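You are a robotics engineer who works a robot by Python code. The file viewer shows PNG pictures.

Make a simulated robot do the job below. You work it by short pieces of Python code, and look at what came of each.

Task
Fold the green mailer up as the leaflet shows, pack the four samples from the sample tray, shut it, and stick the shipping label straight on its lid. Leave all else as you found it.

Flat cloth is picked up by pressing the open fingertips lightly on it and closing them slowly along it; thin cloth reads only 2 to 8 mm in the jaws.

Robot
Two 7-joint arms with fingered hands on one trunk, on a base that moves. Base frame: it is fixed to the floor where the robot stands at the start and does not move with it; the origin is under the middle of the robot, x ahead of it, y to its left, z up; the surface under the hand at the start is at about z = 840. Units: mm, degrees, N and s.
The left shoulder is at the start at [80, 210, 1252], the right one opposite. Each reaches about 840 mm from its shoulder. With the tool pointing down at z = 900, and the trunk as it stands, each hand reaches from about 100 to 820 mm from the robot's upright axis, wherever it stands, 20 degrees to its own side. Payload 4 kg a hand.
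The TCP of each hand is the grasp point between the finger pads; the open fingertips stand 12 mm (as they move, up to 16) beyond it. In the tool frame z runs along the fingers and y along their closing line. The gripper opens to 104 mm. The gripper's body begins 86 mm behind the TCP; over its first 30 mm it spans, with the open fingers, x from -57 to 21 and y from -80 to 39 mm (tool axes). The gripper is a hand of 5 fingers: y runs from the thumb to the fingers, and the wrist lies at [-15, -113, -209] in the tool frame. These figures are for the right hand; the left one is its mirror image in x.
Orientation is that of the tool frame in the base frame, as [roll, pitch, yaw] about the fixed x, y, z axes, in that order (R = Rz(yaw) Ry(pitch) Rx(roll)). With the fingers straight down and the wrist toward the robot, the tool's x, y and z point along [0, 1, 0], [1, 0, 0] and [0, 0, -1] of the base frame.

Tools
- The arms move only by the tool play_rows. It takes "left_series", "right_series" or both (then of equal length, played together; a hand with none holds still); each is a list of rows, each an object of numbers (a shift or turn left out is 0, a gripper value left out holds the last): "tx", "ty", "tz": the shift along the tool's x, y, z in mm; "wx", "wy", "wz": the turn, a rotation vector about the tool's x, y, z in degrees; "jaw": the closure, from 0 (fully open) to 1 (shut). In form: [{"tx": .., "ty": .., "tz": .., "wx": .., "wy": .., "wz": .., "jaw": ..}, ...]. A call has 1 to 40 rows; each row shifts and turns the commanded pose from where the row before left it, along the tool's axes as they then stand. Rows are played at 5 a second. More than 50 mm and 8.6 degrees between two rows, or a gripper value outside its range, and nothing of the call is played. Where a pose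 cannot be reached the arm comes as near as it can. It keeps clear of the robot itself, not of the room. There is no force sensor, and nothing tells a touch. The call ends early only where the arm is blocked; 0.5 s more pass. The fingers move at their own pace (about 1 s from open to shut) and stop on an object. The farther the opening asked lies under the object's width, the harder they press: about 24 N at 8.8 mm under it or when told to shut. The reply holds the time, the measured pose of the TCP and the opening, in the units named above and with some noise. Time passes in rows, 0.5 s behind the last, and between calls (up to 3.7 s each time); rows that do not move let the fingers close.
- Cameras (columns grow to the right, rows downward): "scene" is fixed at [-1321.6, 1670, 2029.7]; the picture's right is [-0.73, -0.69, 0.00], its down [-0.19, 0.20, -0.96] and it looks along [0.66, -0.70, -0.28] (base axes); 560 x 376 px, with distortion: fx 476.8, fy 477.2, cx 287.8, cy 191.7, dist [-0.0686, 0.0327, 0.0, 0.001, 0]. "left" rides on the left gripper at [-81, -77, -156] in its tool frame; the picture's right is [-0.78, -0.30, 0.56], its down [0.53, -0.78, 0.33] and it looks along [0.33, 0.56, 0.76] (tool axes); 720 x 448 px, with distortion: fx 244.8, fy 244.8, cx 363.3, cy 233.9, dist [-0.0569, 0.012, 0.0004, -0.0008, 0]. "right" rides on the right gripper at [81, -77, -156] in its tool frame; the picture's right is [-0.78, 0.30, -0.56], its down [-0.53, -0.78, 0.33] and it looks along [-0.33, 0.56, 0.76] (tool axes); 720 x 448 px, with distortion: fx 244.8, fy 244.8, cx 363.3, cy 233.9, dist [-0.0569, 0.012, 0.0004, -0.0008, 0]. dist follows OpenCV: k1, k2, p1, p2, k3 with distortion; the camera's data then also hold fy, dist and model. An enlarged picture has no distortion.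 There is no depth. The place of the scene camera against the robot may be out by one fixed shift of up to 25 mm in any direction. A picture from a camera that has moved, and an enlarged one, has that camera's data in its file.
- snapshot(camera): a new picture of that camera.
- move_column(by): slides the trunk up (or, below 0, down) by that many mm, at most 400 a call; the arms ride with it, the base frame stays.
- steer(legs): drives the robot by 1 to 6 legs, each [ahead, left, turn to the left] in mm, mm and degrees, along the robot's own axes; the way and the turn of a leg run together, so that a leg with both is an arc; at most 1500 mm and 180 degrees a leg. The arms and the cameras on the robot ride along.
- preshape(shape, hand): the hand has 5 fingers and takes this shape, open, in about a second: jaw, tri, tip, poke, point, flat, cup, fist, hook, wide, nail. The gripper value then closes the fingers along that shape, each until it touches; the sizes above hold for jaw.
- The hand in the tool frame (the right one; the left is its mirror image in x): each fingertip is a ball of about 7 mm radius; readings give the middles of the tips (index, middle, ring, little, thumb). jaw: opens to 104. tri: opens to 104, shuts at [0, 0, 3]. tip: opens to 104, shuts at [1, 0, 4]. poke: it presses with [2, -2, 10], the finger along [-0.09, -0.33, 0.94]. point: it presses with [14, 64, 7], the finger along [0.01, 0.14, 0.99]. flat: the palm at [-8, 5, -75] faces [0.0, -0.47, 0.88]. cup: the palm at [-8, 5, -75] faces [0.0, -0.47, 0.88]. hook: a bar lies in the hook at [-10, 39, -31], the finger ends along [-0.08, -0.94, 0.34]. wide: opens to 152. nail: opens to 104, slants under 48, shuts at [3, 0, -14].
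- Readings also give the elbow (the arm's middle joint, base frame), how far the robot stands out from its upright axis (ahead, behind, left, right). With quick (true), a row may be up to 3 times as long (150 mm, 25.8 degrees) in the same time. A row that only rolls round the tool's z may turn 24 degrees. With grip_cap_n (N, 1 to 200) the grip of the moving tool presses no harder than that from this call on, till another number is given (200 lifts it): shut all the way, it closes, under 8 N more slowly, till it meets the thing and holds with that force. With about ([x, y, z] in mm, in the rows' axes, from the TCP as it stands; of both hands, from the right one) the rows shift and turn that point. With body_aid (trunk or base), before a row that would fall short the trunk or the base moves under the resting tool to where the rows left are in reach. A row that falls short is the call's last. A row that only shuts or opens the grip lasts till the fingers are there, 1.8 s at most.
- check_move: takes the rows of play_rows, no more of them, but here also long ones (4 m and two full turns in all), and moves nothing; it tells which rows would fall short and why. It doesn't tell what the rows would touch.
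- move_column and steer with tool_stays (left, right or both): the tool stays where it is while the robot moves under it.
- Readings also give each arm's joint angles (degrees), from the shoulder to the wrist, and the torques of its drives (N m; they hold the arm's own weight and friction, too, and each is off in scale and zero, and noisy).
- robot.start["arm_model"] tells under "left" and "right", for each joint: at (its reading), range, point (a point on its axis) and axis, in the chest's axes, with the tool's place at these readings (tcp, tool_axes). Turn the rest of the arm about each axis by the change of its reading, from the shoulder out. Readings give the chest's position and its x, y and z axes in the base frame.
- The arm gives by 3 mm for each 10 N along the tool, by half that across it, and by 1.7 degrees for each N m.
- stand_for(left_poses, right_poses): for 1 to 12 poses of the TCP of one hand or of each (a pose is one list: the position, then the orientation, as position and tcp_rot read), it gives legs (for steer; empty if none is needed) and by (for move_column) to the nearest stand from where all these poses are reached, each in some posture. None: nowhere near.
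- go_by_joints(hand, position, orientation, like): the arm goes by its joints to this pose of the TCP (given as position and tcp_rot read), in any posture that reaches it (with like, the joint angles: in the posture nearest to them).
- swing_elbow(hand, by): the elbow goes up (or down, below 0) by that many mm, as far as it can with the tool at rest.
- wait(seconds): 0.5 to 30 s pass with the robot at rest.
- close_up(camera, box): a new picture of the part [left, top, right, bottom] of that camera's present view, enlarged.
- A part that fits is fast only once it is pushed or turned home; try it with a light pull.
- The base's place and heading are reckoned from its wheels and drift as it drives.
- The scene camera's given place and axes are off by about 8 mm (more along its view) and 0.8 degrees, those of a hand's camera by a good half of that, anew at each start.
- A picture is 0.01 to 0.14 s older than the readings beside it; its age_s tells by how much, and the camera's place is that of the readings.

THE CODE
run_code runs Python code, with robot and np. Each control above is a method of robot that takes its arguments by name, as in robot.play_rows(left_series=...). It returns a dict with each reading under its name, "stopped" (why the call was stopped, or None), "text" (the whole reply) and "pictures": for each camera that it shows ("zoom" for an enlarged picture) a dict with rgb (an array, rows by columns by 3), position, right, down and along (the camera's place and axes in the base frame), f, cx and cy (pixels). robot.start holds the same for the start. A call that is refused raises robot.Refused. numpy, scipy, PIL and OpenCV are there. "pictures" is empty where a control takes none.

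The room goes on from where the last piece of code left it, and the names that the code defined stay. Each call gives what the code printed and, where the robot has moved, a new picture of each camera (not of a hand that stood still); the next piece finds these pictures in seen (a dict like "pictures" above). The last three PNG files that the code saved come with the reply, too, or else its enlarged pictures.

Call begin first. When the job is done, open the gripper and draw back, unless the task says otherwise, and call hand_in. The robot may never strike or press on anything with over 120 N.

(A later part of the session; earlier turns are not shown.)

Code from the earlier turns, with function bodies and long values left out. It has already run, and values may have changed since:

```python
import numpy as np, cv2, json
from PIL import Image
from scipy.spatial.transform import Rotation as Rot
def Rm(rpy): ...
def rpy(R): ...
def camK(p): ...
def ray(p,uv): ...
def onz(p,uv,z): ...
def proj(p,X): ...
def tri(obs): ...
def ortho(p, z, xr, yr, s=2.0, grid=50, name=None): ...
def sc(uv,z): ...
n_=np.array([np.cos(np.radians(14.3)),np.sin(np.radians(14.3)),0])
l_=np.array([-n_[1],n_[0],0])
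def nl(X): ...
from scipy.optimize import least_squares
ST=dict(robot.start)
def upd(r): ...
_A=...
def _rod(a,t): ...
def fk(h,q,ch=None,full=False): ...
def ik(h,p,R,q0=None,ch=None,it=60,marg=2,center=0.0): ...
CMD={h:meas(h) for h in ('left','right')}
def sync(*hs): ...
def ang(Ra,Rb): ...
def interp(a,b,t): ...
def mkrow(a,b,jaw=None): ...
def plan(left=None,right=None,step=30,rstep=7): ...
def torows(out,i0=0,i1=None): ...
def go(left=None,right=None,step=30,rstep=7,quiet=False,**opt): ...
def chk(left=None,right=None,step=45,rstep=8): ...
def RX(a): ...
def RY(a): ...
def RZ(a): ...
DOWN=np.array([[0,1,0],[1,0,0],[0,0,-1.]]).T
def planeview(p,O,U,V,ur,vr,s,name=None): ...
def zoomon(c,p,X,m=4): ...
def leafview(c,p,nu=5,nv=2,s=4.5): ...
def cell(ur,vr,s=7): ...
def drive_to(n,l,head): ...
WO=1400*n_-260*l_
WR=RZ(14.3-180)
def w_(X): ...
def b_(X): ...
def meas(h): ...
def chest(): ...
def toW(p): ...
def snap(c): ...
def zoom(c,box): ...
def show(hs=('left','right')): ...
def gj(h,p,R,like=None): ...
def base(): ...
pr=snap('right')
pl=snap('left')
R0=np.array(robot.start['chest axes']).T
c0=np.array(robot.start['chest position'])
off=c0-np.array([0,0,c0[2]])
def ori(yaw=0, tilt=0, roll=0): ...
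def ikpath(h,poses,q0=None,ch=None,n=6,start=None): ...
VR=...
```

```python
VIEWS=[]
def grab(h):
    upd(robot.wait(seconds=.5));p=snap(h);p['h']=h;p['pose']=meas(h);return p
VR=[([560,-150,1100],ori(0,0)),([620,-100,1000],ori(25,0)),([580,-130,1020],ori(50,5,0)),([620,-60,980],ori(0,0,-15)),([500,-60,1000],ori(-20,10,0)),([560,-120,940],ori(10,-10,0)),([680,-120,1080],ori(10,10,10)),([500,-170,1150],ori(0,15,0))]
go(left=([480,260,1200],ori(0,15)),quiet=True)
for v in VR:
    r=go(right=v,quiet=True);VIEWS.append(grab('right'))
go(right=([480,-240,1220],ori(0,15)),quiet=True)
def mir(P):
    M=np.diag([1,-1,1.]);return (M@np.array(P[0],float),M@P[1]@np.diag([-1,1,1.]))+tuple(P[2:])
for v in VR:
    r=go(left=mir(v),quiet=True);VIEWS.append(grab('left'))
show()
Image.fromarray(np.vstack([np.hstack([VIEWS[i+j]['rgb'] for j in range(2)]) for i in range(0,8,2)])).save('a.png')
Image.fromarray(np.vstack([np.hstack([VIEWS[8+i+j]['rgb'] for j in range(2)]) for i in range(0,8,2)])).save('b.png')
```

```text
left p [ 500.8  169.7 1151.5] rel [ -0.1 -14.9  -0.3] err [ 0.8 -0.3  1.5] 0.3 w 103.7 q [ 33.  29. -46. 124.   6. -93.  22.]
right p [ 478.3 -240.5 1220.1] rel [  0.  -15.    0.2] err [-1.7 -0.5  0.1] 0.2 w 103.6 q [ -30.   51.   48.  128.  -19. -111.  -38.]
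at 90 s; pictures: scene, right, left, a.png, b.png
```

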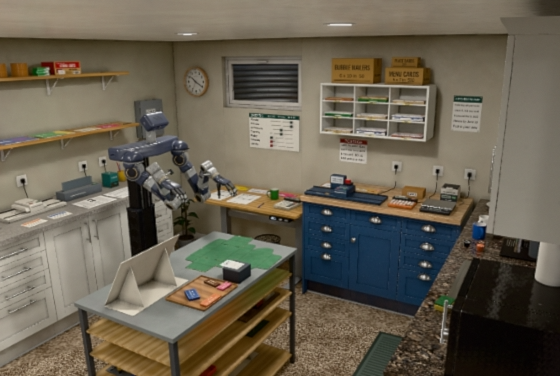

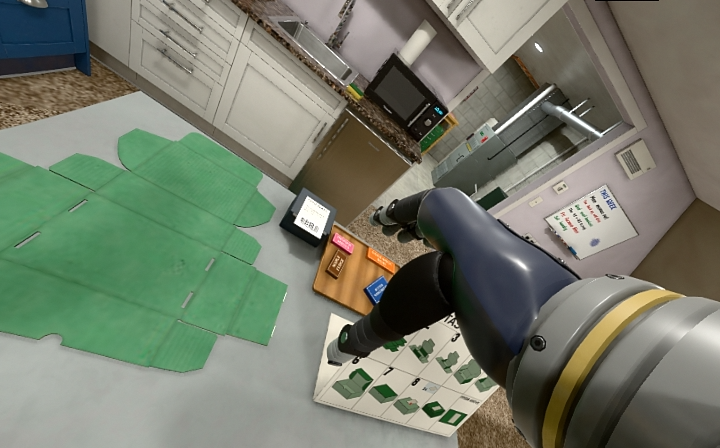

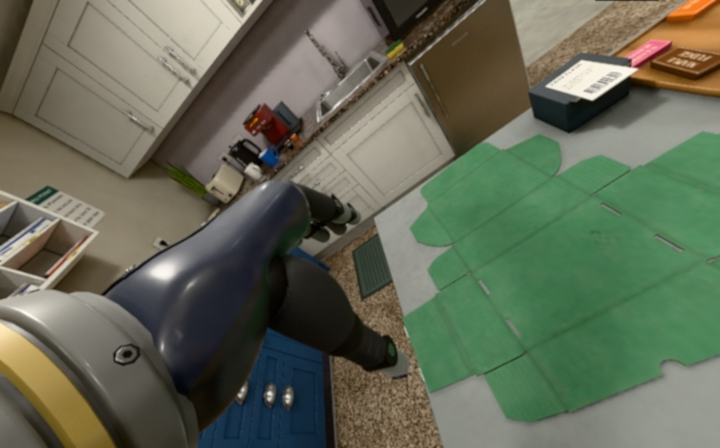

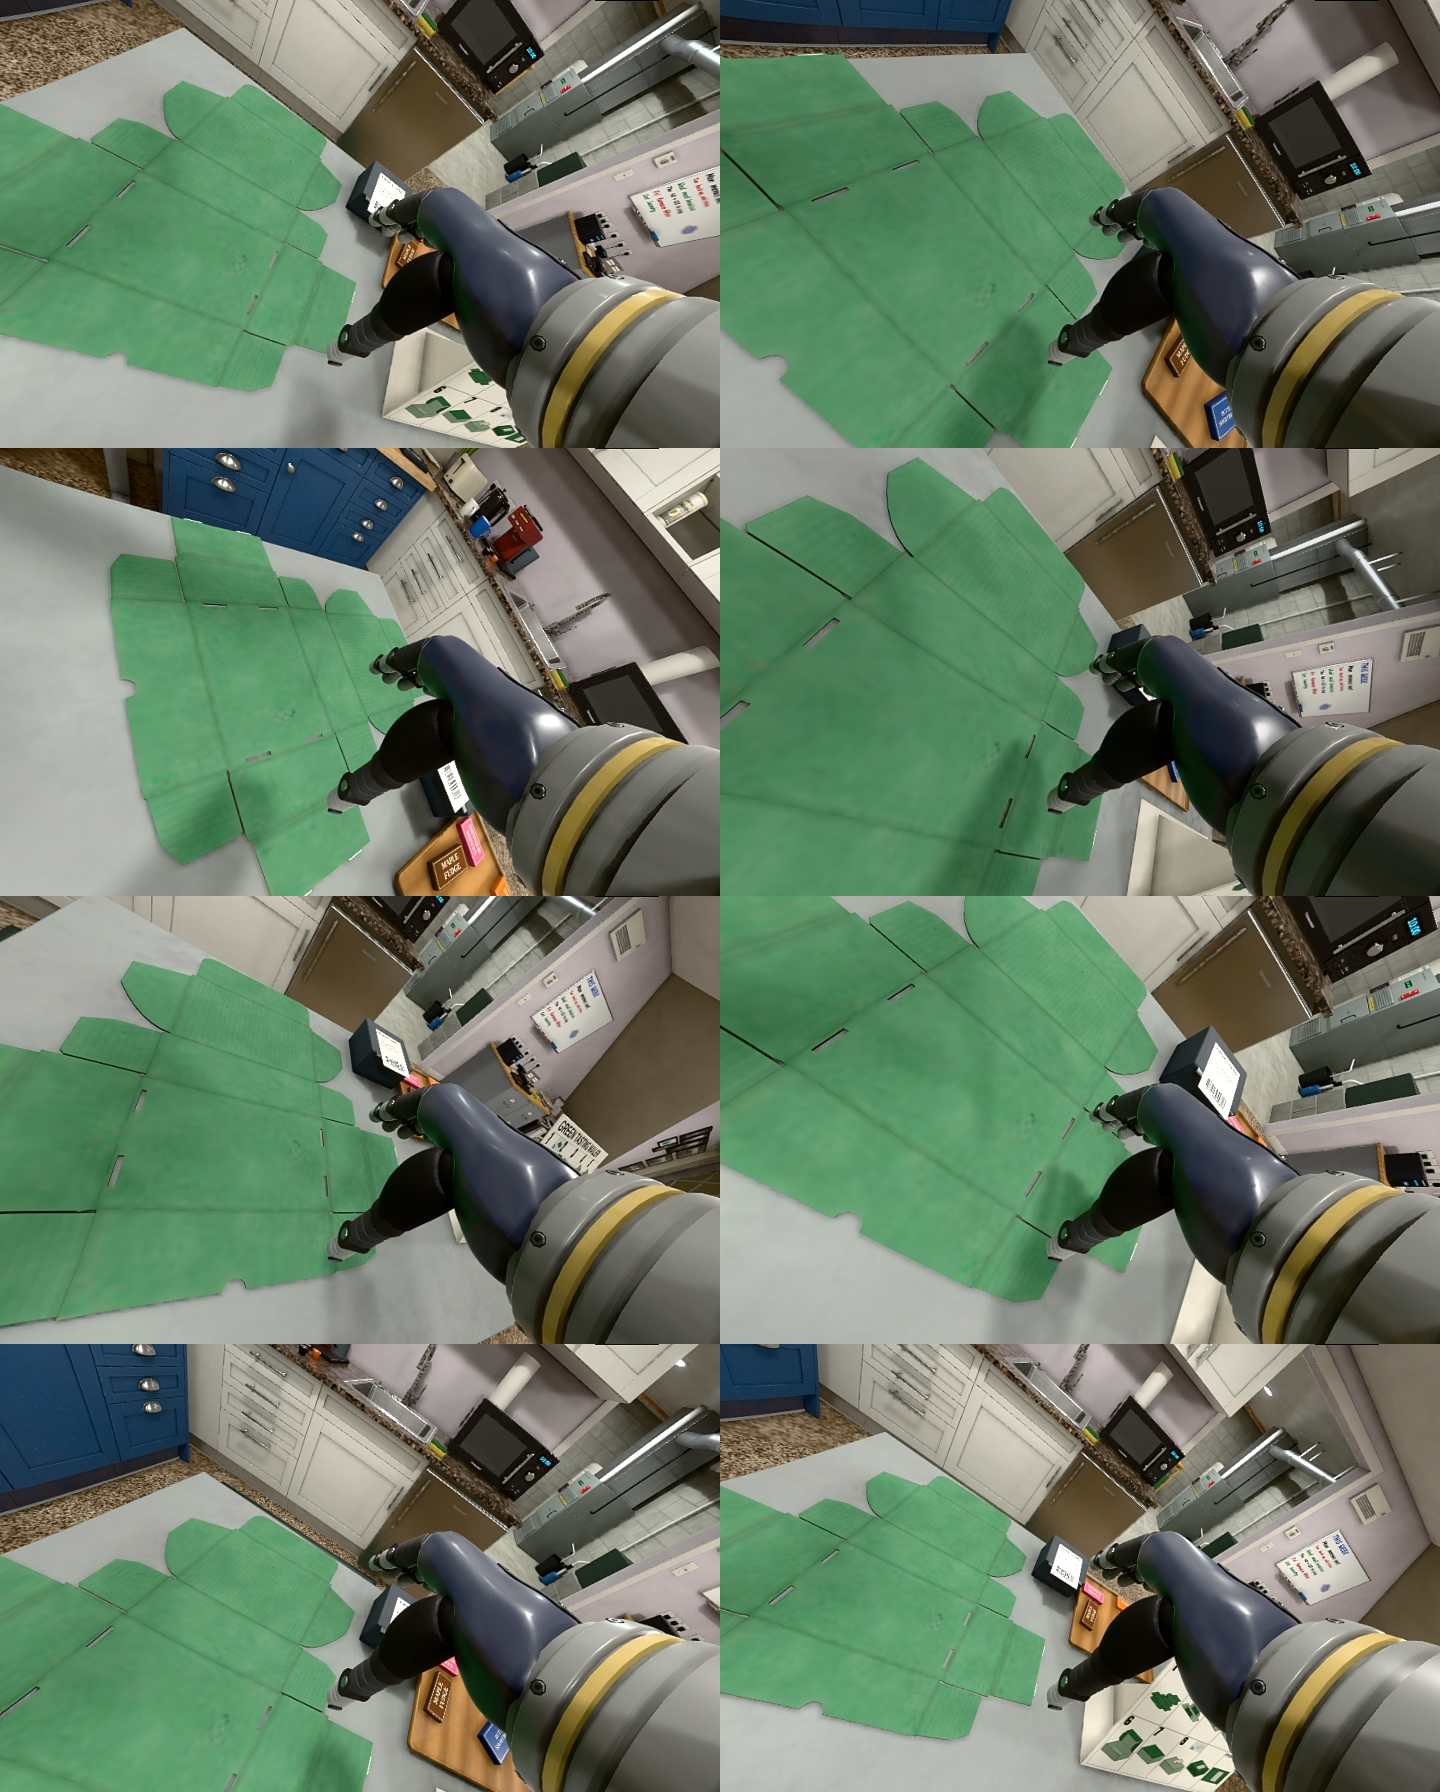

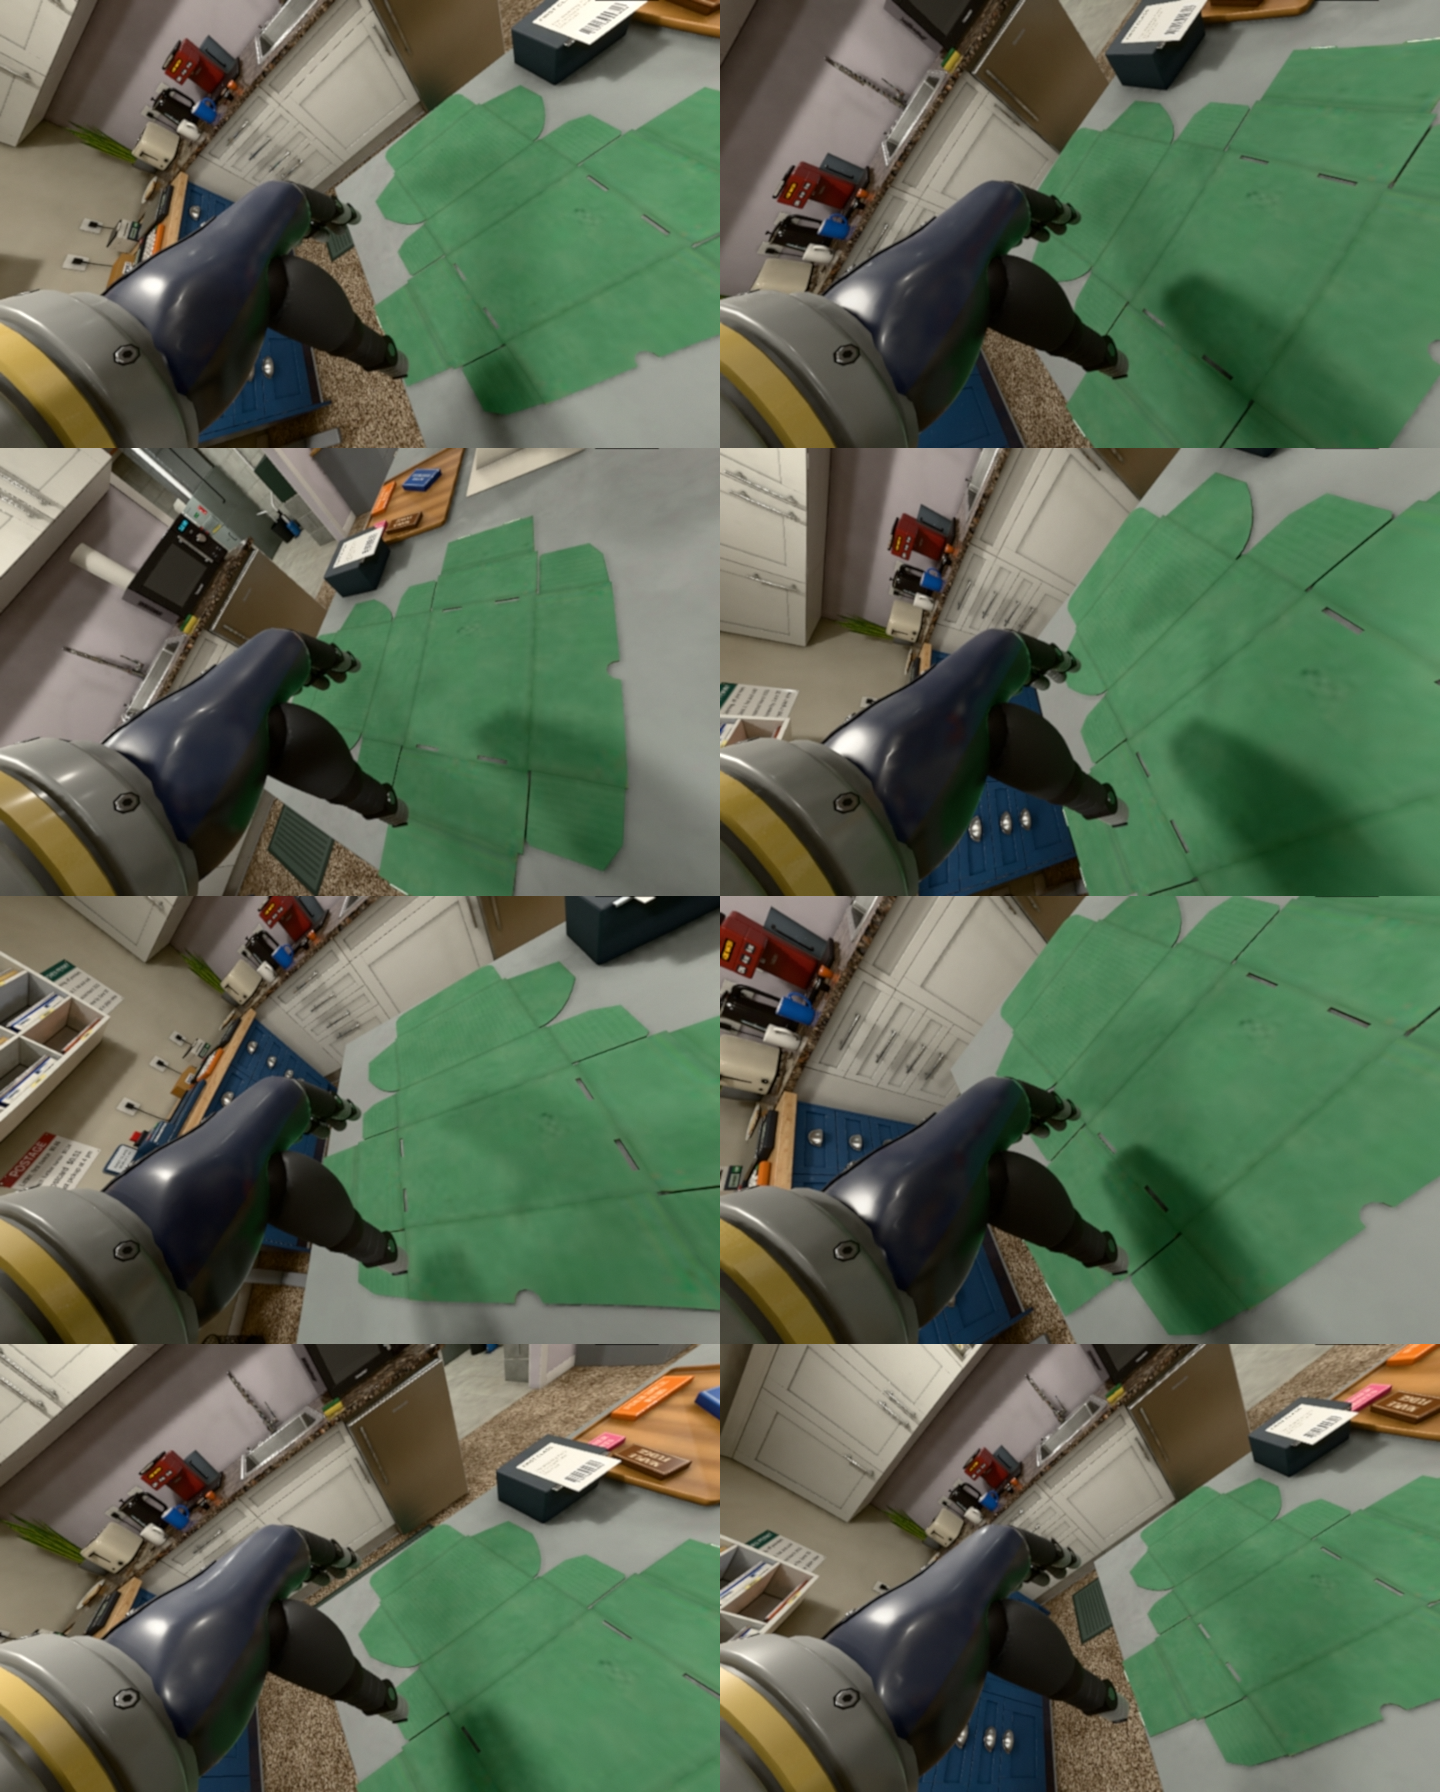

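```python
def handmask(h):
    m=np.full((448,720),255,np.uint8)
    poly=np.array([(362,215),(385,195),(430,180),(470,188),(540,240),(600,270),(720,295),(720,448),(495,448),(495,395),(445,325),(400,345),(345,375),(320,365),(335,320),(385,280),(400,248),(365,232)])
    if h=='left': poly=poly.copy();poly[:,0]=727-poly[:,0];poly[:,1]+=0;poly=np.array([(368,215),(345,192),(295,175),(255,183),(185,235),(100,287),(0,288),(0,448),(215,448),(280,340),(345,372),(405,388),(418,365),(395,330),(350,290),(325,255),(365,232)])
    cv2.fillPoly(m,[poly.astype(np.int32)],0);m[:4]=0
    return cv2.erode(m,np.ones((5,5),np.uint8))
HM={h:handmask(h) for h in('left','right')}
feat=[(617,117),(536,111),(635,-111),(554,-117),(437,-14),(500,112),(517,-125),(654,126),(674,-113),(732,126),(750,-103),(845,198),(872,-155),(880,133),(895,-80),(676,-272),(538,-284),(465,-199),(705,198),(737,-177),(645,202),(525,-204),(678,-190),(634,284),(600,-68),(492,200)]
def patch(p,c,z,half,s=2):
    n=int(2*half*s);g=(np.arange(n)+.5)/s-half
    X,Y=np.meshgrid(c[0]+g,c[1]+g,indexing='ij')
    uv=proj(p,np.c_[X.ravel(),Y.ravel(),np.full(X.size,z)]).reshape(n,n,2).astype(np.float32)
    m=cv2.remap(HM[p['h']],uv[...,0],uv[...,1],cv2.INTER_NEAREST)
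    im=cv2.remap(np.ascontiguousarray(p['rgb']),uv[...,0],uv[...,1],cv2.INTER_CUBIC).astype(np.float32)
    f=(im[...,1]-.5*(im[...,0]+im[...,2]))/(im.sum(2)/3+10)*100
    return cv2.GaussianBlur(f,(0,0),1.5),m.min()>0
OBS=[];PTS=[]
for fi,c in enumerate(feat):
    ref=None
    for vi in (2,7,0,1,6,10):
        T,ok=patch(VIEWS[vi],c,841,20)
        if ok: ref=vi;break
    if ref is None: continue
    o=[]
    for vi,p in enumerate(VIEWS):
        I,ok=patch(p,c,841,36)
        _,ok=patch(p,c,841,24)
        if not ok: continue
        m=cv2.matchTemplate(I,T,cv2.TM_CCOEFF_NORMED);_,mx,_,loc=cv2.minMaxLoc(m)
        j,i=loc
        if mx<.8 or min(i,j)<1 or max(i,j)>=m.shape[0]-1: continue
        di=.5*(m[i-1,j]-m[i+1,j])/(m[i-1,j]-2*m[i,j]+m[i+1,j]);dj=.5*(m[i,j-1]-m[i,j+1])/(m[i,j-1]-2*m[i,j]+m[i,j+1])
        X=[c[0]+(i+di)/2-16,c[1]+(j+dj)/2-16,841]
        o.append((vi,proj(p,X)[0]))
    if len(o)>=4:
        for vi,uv in o: OBS.append((vi,len(PTS),uv))
        PTS.append([c[0],c[1],841.])
nb=len(PTS);print(nb,len(OBS))
sift=cv2.SIFT_create(contrastThreshold=.02);KP=[sift.detectAndCompute(cv2.cvtColor(p['rgb'],cv2.COLOR_RGB2GRAY),HM[p['h']]) for p in VIEWS]
bf=cv2.BFMatcher();cnt=0;PAIR=[]
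for i in range(16):
    for j in range(i+1,16):
        ms=[a for a,b in bf.knnMatch(KP[i][1],KP[j][1],k=2) if a.distance<.65*b.distance]
        for a in ms:
            u1=np.array(KP[i][0][a.queryIdx].pt)-.25;u2=np.array(KP[j][0][a.trainIdx].pt)-.25
            c1,v1=ray(VIEWS[i],u1);c2,v2=ray(VIEWS[j],u2);b=(c2-c1)/np.linalg.norm(c2-c1);nn=np.cross(b,v1[0]);e=v2[0]@nn/np.linalg.norm(nn)
            if abs(e)<.025: PAIR.append((i,j,u1,u2))
print(len(PAIR))
def corr(p,x,h=None,pose=None):
    # x: shift(3, tool axes), rotvec(3 deg, tool axes)
    R=(pose or p['pose'])[1];dR=R@Rot.from_rotvec(np.radians(x[3:6])).as_matrix()@R.T
    q=dict(p);q['position']=p['position']+R@x[:3]
    for k in('right','down','along'): q[k]=dR@p[k]
    return q
def nray(p,uv):
    c,v=ray(p,uv);return camK(p)[2]@v[0]
PI=np.array([a[0] for a in PAIR]);PJ=np.array([a[1] for a in PAIR]);N1=np.array([nray(VIEWS[a[0]],a[2]) for a in PAIR]);N2=np.array([nray(VIEWS[a[1]],a[3]) for a in PAIR])
OV=np.array([o[0] for o in OBS]);OP=np.array([o[1] for o in OBS]);OU=np.array([o[2] for o in OBS])
def res(x):
    pv=x[12:12+96].reshape(16,6);X=x[108:].reshape(-1,3)
    V=[corr(p,(x[:6] if p['h']=='right' else x[6:12])+pv[i]) for i,p in enumerate(VIEWS)]
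    r=np.zeros((len(OBS),2))
    for i in range(16):
        m=OV==i
        if m.any(): r[m]=proj(V[i],X[OP[m]])-OU[m]
    C=np.array([v['position'] for v in V]);RR=np.array([camK(v)[2] for v in V])
    v1=np.einsum('ni,nij->nj',N1,RR[PI]);v2=np.einsum('ni,nij->nj',N2,RR[PJ]);b=C[PJ]-C[PI]
    nn=np.cross(b,v1);e=245*(nn*v2).sum(1)/np.linalg.norm(nn,axis=1)
    return np.r_[r.ravel(),e*.6,(pv/np.array([.5,.5,.5,.1,.1,.1])).ravel()*.4,x[:12]/np.array([4,4,4,.5,.5,.5]*2)*.4]
x0=np.r_[np.zeros(108),np.array(PTS).ravel()]
sol=least_squares(res,x0,loss='soft_l1',f_scale=.5,max_nfev=30)
CAL={'right':sol.x[:6],'left':sol.x[6:12]};print(np.round(sol.x[:12],2).tolist())
r0=res(sol.x);print('rms blank',np.median(abs(r0[:2*len(OBS)])),'epi',np.median(abs(r0[2*len(OBS):2*len(OBS)+len(PAIR)])),np.median(abs(res(x0)[2*len(OBS):2*len(OBS)+len(PAIR)])))
print(sol.x[108:].reshape(-1,3));print(sol.x[12:108].reshape(16,6).std(0).round(2).tolist())
```

```text
22 217
4461
[3.48, -6.59, -3.39, -0.06, -0.19, -0.0, 4.27, 6.75, 6.66, 0.56, -0.36, -0.61]
rms blank 0.09757881139643132 epi 0.10946658023345804 0.40827378930388775
[[ 613.8  117.9  839.3]
 [ 531.4  111.8  839.1]
 [ 632.7 -113.4  839.2]
 [ 549.9 -119.6  839.2]
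 [ 430.7  -15.6  839.7]
 [ 650.   125.   841.4]
 [ 671.6 -115.1  840.1]
 [ 730.8  127.3  839.4]
 [ 747.6 -101.8  838.1]
 [ 843.9  198.8  841. ]
 [ 870.  -154.7  839.6]
 [ 880.5  134.3  840.3]
 [ 892.8  -79.1  839.5]
 [ 674.1 -277.1  839.4]
 [ 458.3 -198.1  840.1]
 [ 702.3  198.5  840.6]
 [ 733.3 -176.7  839.7]
 [ 641.6  203.   840.3]
 [ 520.6 -208.   838.6]
 [ 673.6 -189.9  839.5]
 [ 596.1  -70.   840.6]
 [ 486.2  199.8  840.9]]
[0.43, 0.5, 0.65, 0.05, 0.04, 0.05]
at 90 s; pictures: none, as the robot has not moved
```

```python
def fixcam(p,c):
    p=toW(p)
    if c in CAL and not p.get('cal'):
        p=corr(p,CAL[c],pose=meas(c));p['cal']=True;p['h']=c
    return p
def snap(c): return fixcam(robot.snapshot(camera=c)['pictures'][c],c)
def zoom(c,box): return fixcam(robot.close_up(camera=c,box=[int(round(b)) for b in box])['pictures']['zoom'],c)
def zortho(c,z,xr,yr,s=3,nx=2,ny=2,name=None,grid=50):
    p=snap(c);xs=np.linspace(xr[1],xr[0],nx+1);ys=np.linspace(yr[1],yr[0],ny+1);rows=[]
    for i in range(nx):
        row=[]
        for j in range(ny):
            try: zz=zoomon(c,p,[(a,b,z) for a in xs[i:i+2] for b in ys[j:j+2]])
            except Exception as e: zz=p
            row.append(ortho(zz,z,(xs[i+1],xs[i]),(ys[j+1],ys[j]),s,grid))
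        rows.append(np.hstack(row))
    im=np.vstack(rows)
    if name: Image.fromarray(im).save(name)
    return im
go(left=([440,300,1200],ori(0,15)),quiet=True)
go(right=([600,-150,1090],ori(45,-5)));upd(robot.wait(seconds=.5))
pA=snap('right')
# blank frame
sl=np.array([[613.8,117.9],[531.4,111.8],[632.7,-113.4],[549.9,-119.6]])
def bview(c,O,yaw,z,ur,vr,s,nx=2,ny=2,name=None,grid=10,p=None):
    # top view in the box frame (u ahead = up, v left)
    p=p or snap(c);R=RZ(yaw);O3=np.array([O[0],O[1],z]);us=np.linspace(ur[1],ur[0],nx+1);vs=np.linspace(vr[1],vr[0],ny+1);rows=[]
    for i in range(nx):
        row=[]
        for j in range(ny):
            try: zz=zoomon(c,p,[O3+R@np.array([a,b,0]) for a in us[i:i+2] for b in vs[j:j+2]])
            except Exception as e: zz=p
            row.append(planeview(zz,O3,-R[:,1],R[:,0],(-vs[j],-vs[j+1]),(us[i+1],us[i]),s))
        rows.append(np.hstack(row))
    im=np.ascontiguousarray(np.vstack(rows));H,W=im.shape[:2]
    for u in range(int(np.ceil(ur[0]/grid)*grid),int(ur[1])+1,grid):
        for v in range(int(np.ceil(vr[0]/grid)*grid),int(vr[1])+1,grid):
            x,y=int(round((vr[1]-v)*s)),int(round((ur[1]-u)*s));big=(u%50==0 and v%50==0)
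            cv2.circle(im,(x,y),2 if big else 0,(255,0,0) if big else (255,255,0),-1)
        if u%50==0: cv2.putText(im,str(u),(2,int((ur[1]-u)*s)+4),0,.45,(255,0,0),1)
    for v in range(int(np.ceil(vr[0]/50)*50),int(vr[1])+1,50): cv2.putText(im,str(v),(int((vr[1]-v)*s)-12,12),0,.45,(255,0,0),1)
    if name: Image.fromarray(im).save(name)
    return im
BO=np.array([581.5,-1.5]);BY=4.5
_=bview('right',BO,BY,839.5,(-170,400),(-300,300),2.5,3,3,'a.png')
```

```text
right p [ 598.6 -151.8 1091.9] rel [-0.1  5.1 44.9] err [-1.4 -1.8  1.9] 0.2 w 103.6 q [ -22.   54.   44.   77.   -8. -102.  -60.]
at 95 s; pictures: scene, right, left, a.png
```

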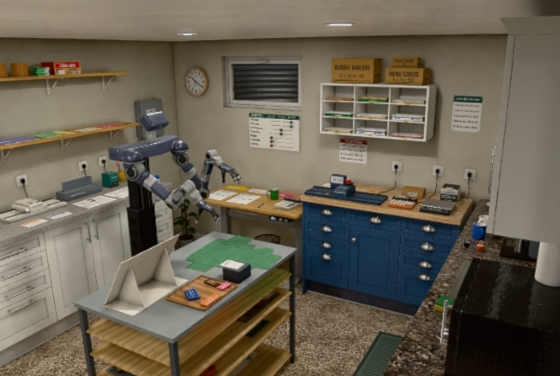

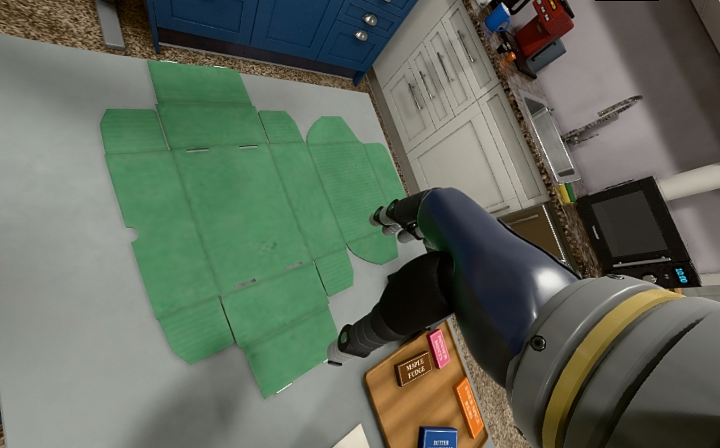

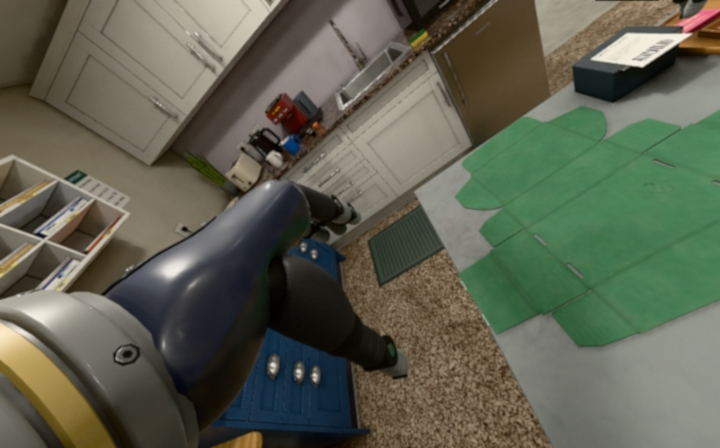

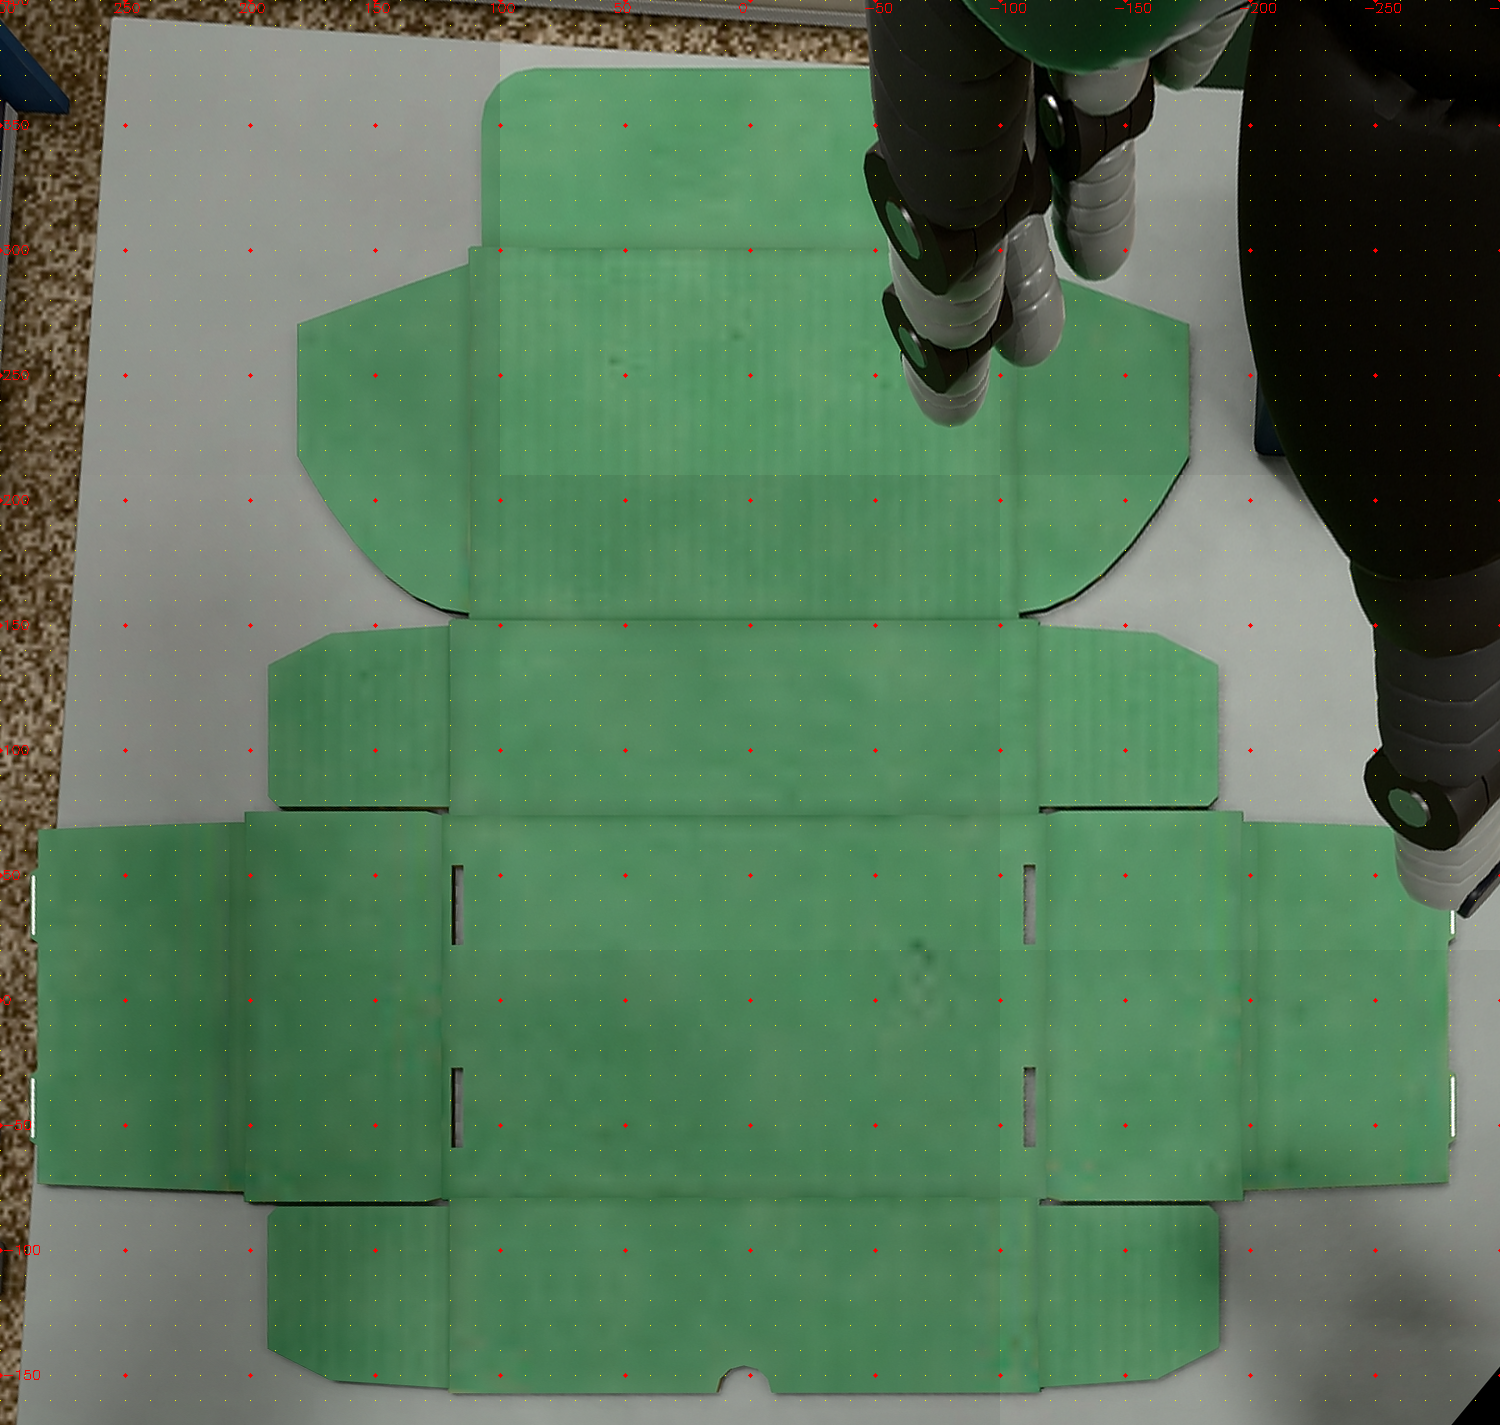

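```python
BO=BO+(RZ(BY)@np.array([-2.6,2.4,0]))[:2];print(BO)
go(right=([600,-200,1000],ori(70,35)),quiet=True)
go(left=([560,60,1050],ori(0,0)))
def preshape(s,h):
    r=upd(robot.preshape(shape=s,hand=h));return r
def jaw(h,j,**kw):
    r=upd(robot.play_rows(**{h+'_series':[{'jaw':float(j)}]},**kw));return r
def handview(c,h,s=2.6,xoff=0):
    p=snap(c);P,R=meas(h)
    z=zoomon(c,p,[P+R@np.array([xoff,a,b]) for a in(-110,130) for b in (-190,30)])
    im=planeview(z,P+R[:,0]*xoff,-R[:,1],-R[:,2],(-130,110),(-30,190),s)
    for a in range(-100,130,10):
        for b in range(-190,31,10):
            big=a%50==0 and b%50==0
            cv2.circle(im,(int((130-a)*s),int((190+b)*s)),2 if big else 0,(255,0,0) if big else (255,255,0),-1)
    return im
ims=[];TIPS={}
for s,j in [('jaw',0),('jaw',1),('nail',.55),('nail',1),('tip',1),('poke',0)]:
    preshape(s,'left')
    if j: jaw('left',j)
    upd(robot.wait(seconds=.5))
    print(s,j,ST['left_grip_width'],ST['left_fingertips']);TIPS[s,j]=np.array(ST['left_fingertips'])
    im=handview('right','left',2.2);cv2.putText(im,f'{s} {j}',(5,20),0,.7,(255,255,255),2);ims.append(im)
Image.fromarray(np.vstack([np.hstack(ims[:3]),np.hstack(ims[3:])])).save('a.png')
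print(snap('right')['position'])
```

```text
[578.7   0.7]
left p [ 562.5   58.9 1049. ] rel [-0.  -0.3  0.1] err [ 2.5 -1.1 -1. ] 0.3 w 103.7 q [ 11.  39. -48.  92.   6. -88.  39.]
jaw 0 103.7 [[-6.4, 58.4, 3.5], [11.1, 58.9, 4.6], [27.4, 60.3, -0.2], [43.4, 57.0, -19.4], [0.5, -59.3, 2.2]]
jaw 1 0.1 [[-6.6, 3.9, 4.1], [12.2, 1.1, 2.1], [26.4, 3.3, -0.6], [43.6, 4.8, -13.6], [1.3, -0.2, 0.2]]
nail 0.55 46.8 [[-1.2, 29.4, -13.9], [9.9, -4.0, -46.9], [25.4, -6.7, -54.6], [36.8, -7.6, -61.5], [-1.0, -30.9, -14.6]]
nail 1 0.0 [[-4.1, 2.8, -13.1], [9.3, -3.9, -51.2], [25.4, -6.7, -60.0], [36.1, -8.1, -66.3], [-2.2, -5.6, -15.3]]
tip 1 0.3 [[-1.4, 1.5, 2.5], [8.4, -3.4, -52.4], [24.1, -6.8, -60.6], [35.9, -6.9, -67.0], [4.4, -4.9, 1.6]]
poke 0 0.3 [[-2.0, 1.4, 2.7], [9.3, -4.0, -47.1], [25.0, -6.9, -54.8], [36.6, -9.2, -61.7], [-8.0, -1.9, -40.3]]
[ 466.3 -323.1 1081.1]
at 122 s; pictures: scene, right, left, a.png
```

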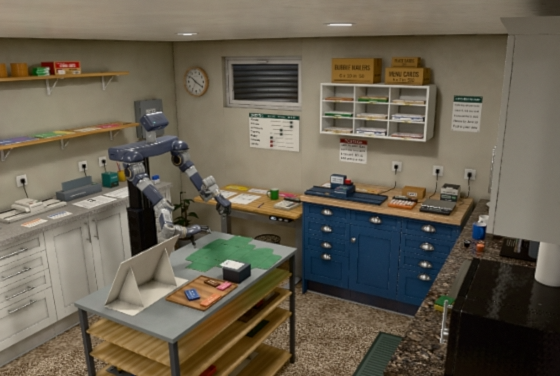

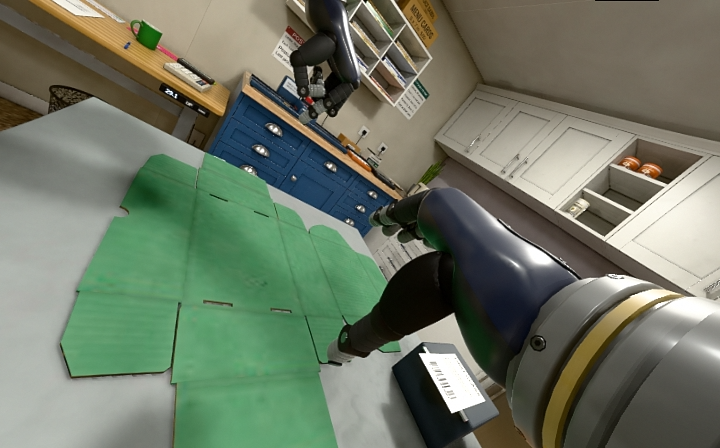

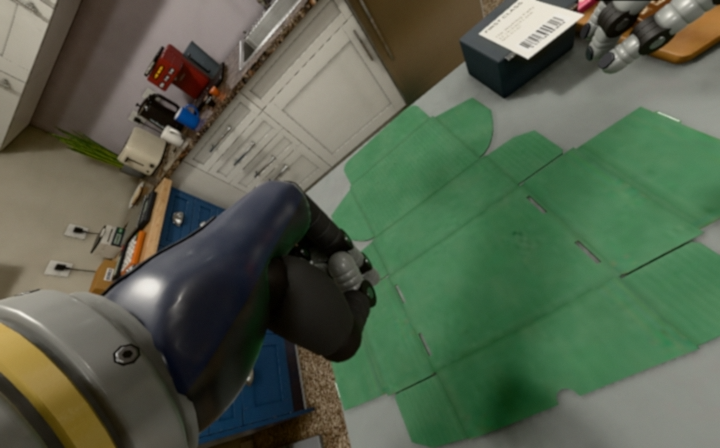

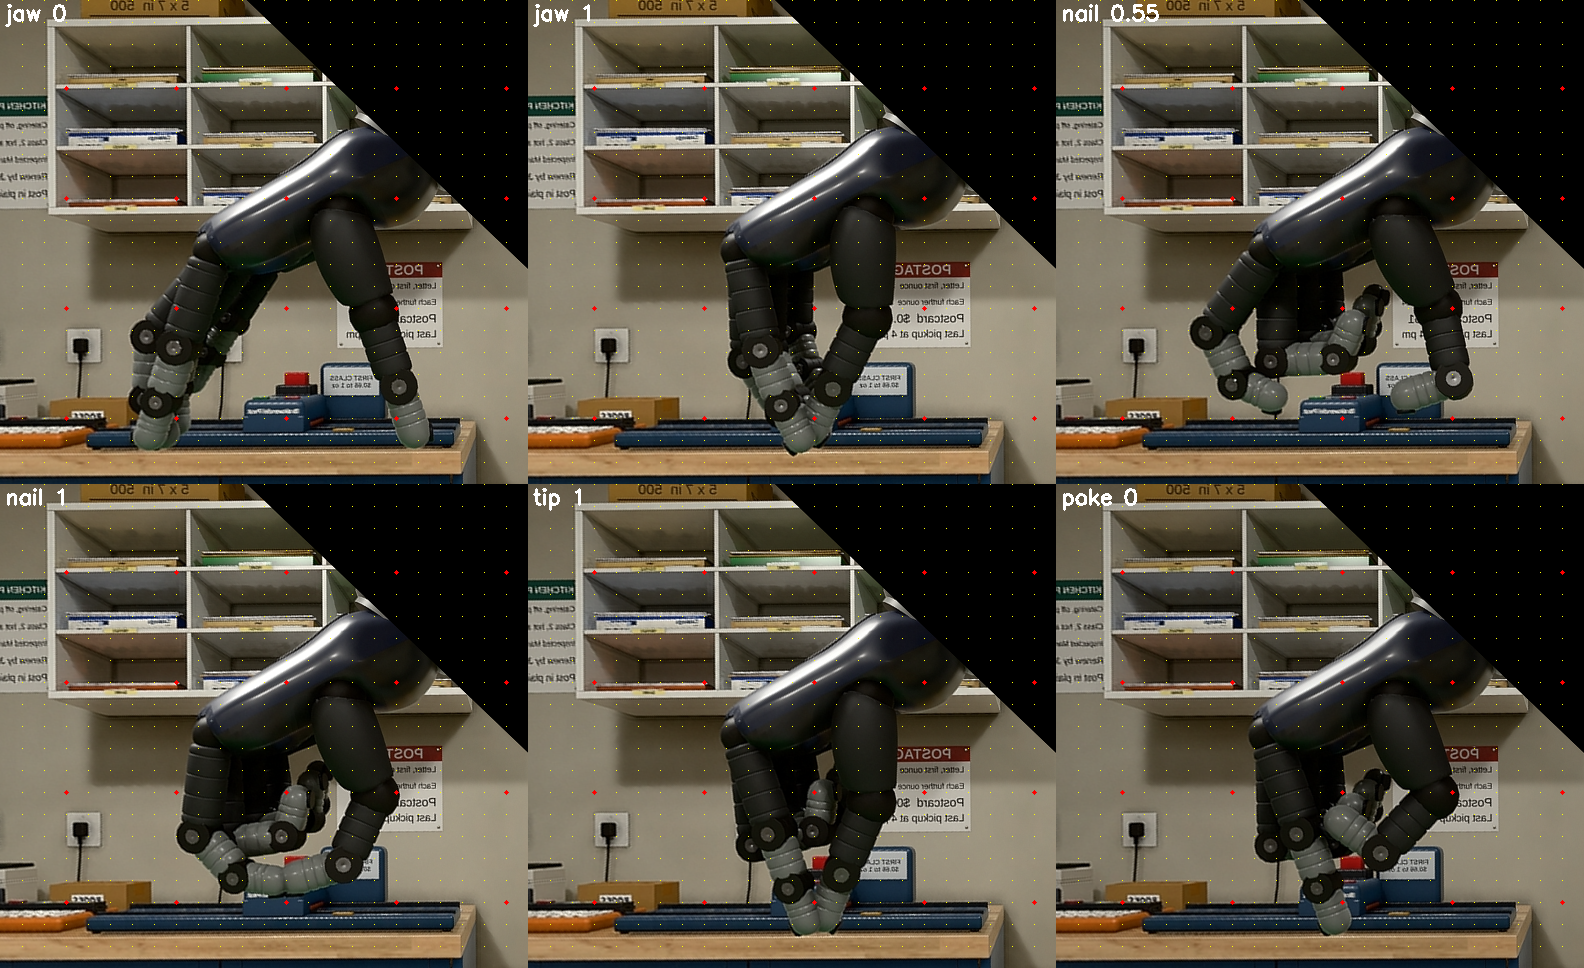

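```python
go(right=([610,-130,1030],ori(65,35)),left=([560,130,1040],ori(0,0)))
ims=[]
for s,j in [('point',0),('flat',0),('hook',0),('hook',.5),('wide',0),('jaw',.6)]:
    preshape(s,'left')
    if j: jaw('left',j)
    upd(robot.wait(seconds=.5))
    print(s,j,ST['left_grip_width'],ST['left_fingertips']);TIPS[s,j]=np.array(ST['left_fingertips'])
    im=handview('right','left',2.2);cv2.putText(im,f'{s} {j}',(5,20),0,.7,(255,255,255),2);ims.append(im)
Image.fromarray(np.vstack([np.hstack(ims[:3]),np.hstack(ims[3:])])).save('a.png')
preshape('nail','left');jaw('left',.55);print(ST['left_fingertips'])
p=snap('right');P,R=meas('left')
z=zoomon('right',p,[P+R@np.array([0,a,b]) for a in(-75,65) for b in (-50,10)])
im=planeview(z,P,-R[:,1],-R[:,2],(-65,75),(-10,50),10,'b.png')
```

```text
left p [ 561.7  131.3 1039.8] rel [-0.  -0.3  0.1] err [ 1.7  1.3 -0.2] 0.3 w 0.3 q [ 23.  34. -46.  96.   9. -85.  28.]
right p [ 611.  -129.4 1033.1] rel [ -0.1 -35.1  65.1] err [1.  0.6 3.1] 0.1 w 103.6 q [ -13.   47.   63.   60.   30. -101.  -97.]
point 0 0.3 [[-13.2, 57.5, 3.5], [9.4, -6.9, -57.4], [24.0, -8.8, -62.2], [36.4, -9.5, -65.8], [-18.2, 30.5, -27.2]]
flat 0 0.3 [[-11.6, 93.4, -20.0], [11.7, 105.8, -18.8], [31.5, 93.1, -18.6], [54.5, 75.5, -36.1], [-39.9, 56.0, -47.1]]
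hook 0 40.3 [[-7.4, 34.2, -16.2], [10.6, 37.2, -10.3], [26.9, 30.4, -16.3], [46.9, 20.9, -30.3], [-48.5, 49.5, -41.9]]
hook 0.5 20.1 [[-7.5, 11.4, -32.9], [9.6, 12.0, -28.9], [27.8, 8.9, -33.0], [44.9, 3.7, -45.4], [-48.7, 48.5, -42.1]]
wide 0 151.8 [[-5.9, 81.0, -14.6], [11.0, 82.5, -13.6], [27.9, 84.1, -17.5], [45.7, 76.9, -38.0], [0.1, -84.0, -15.1]]
jaw 0.6 41.4 [[-6.0, 27.8, 4.0], [10.8, 27.8, 4.0], [27.6, 28.5, -0.2], [43.4, 29.5, -12.4], [0.2, -28.9, 2.8]]
[[-0.5, 29.4, -13.9], [8.9, -3.6, -46.9], [25.2, -7.0, -55.2], [37.2, -8.0, -62.4], [-0.9, -31.4, -14.9]]
at 139 s; pictures: scene, right, left, a.png, b.png
```

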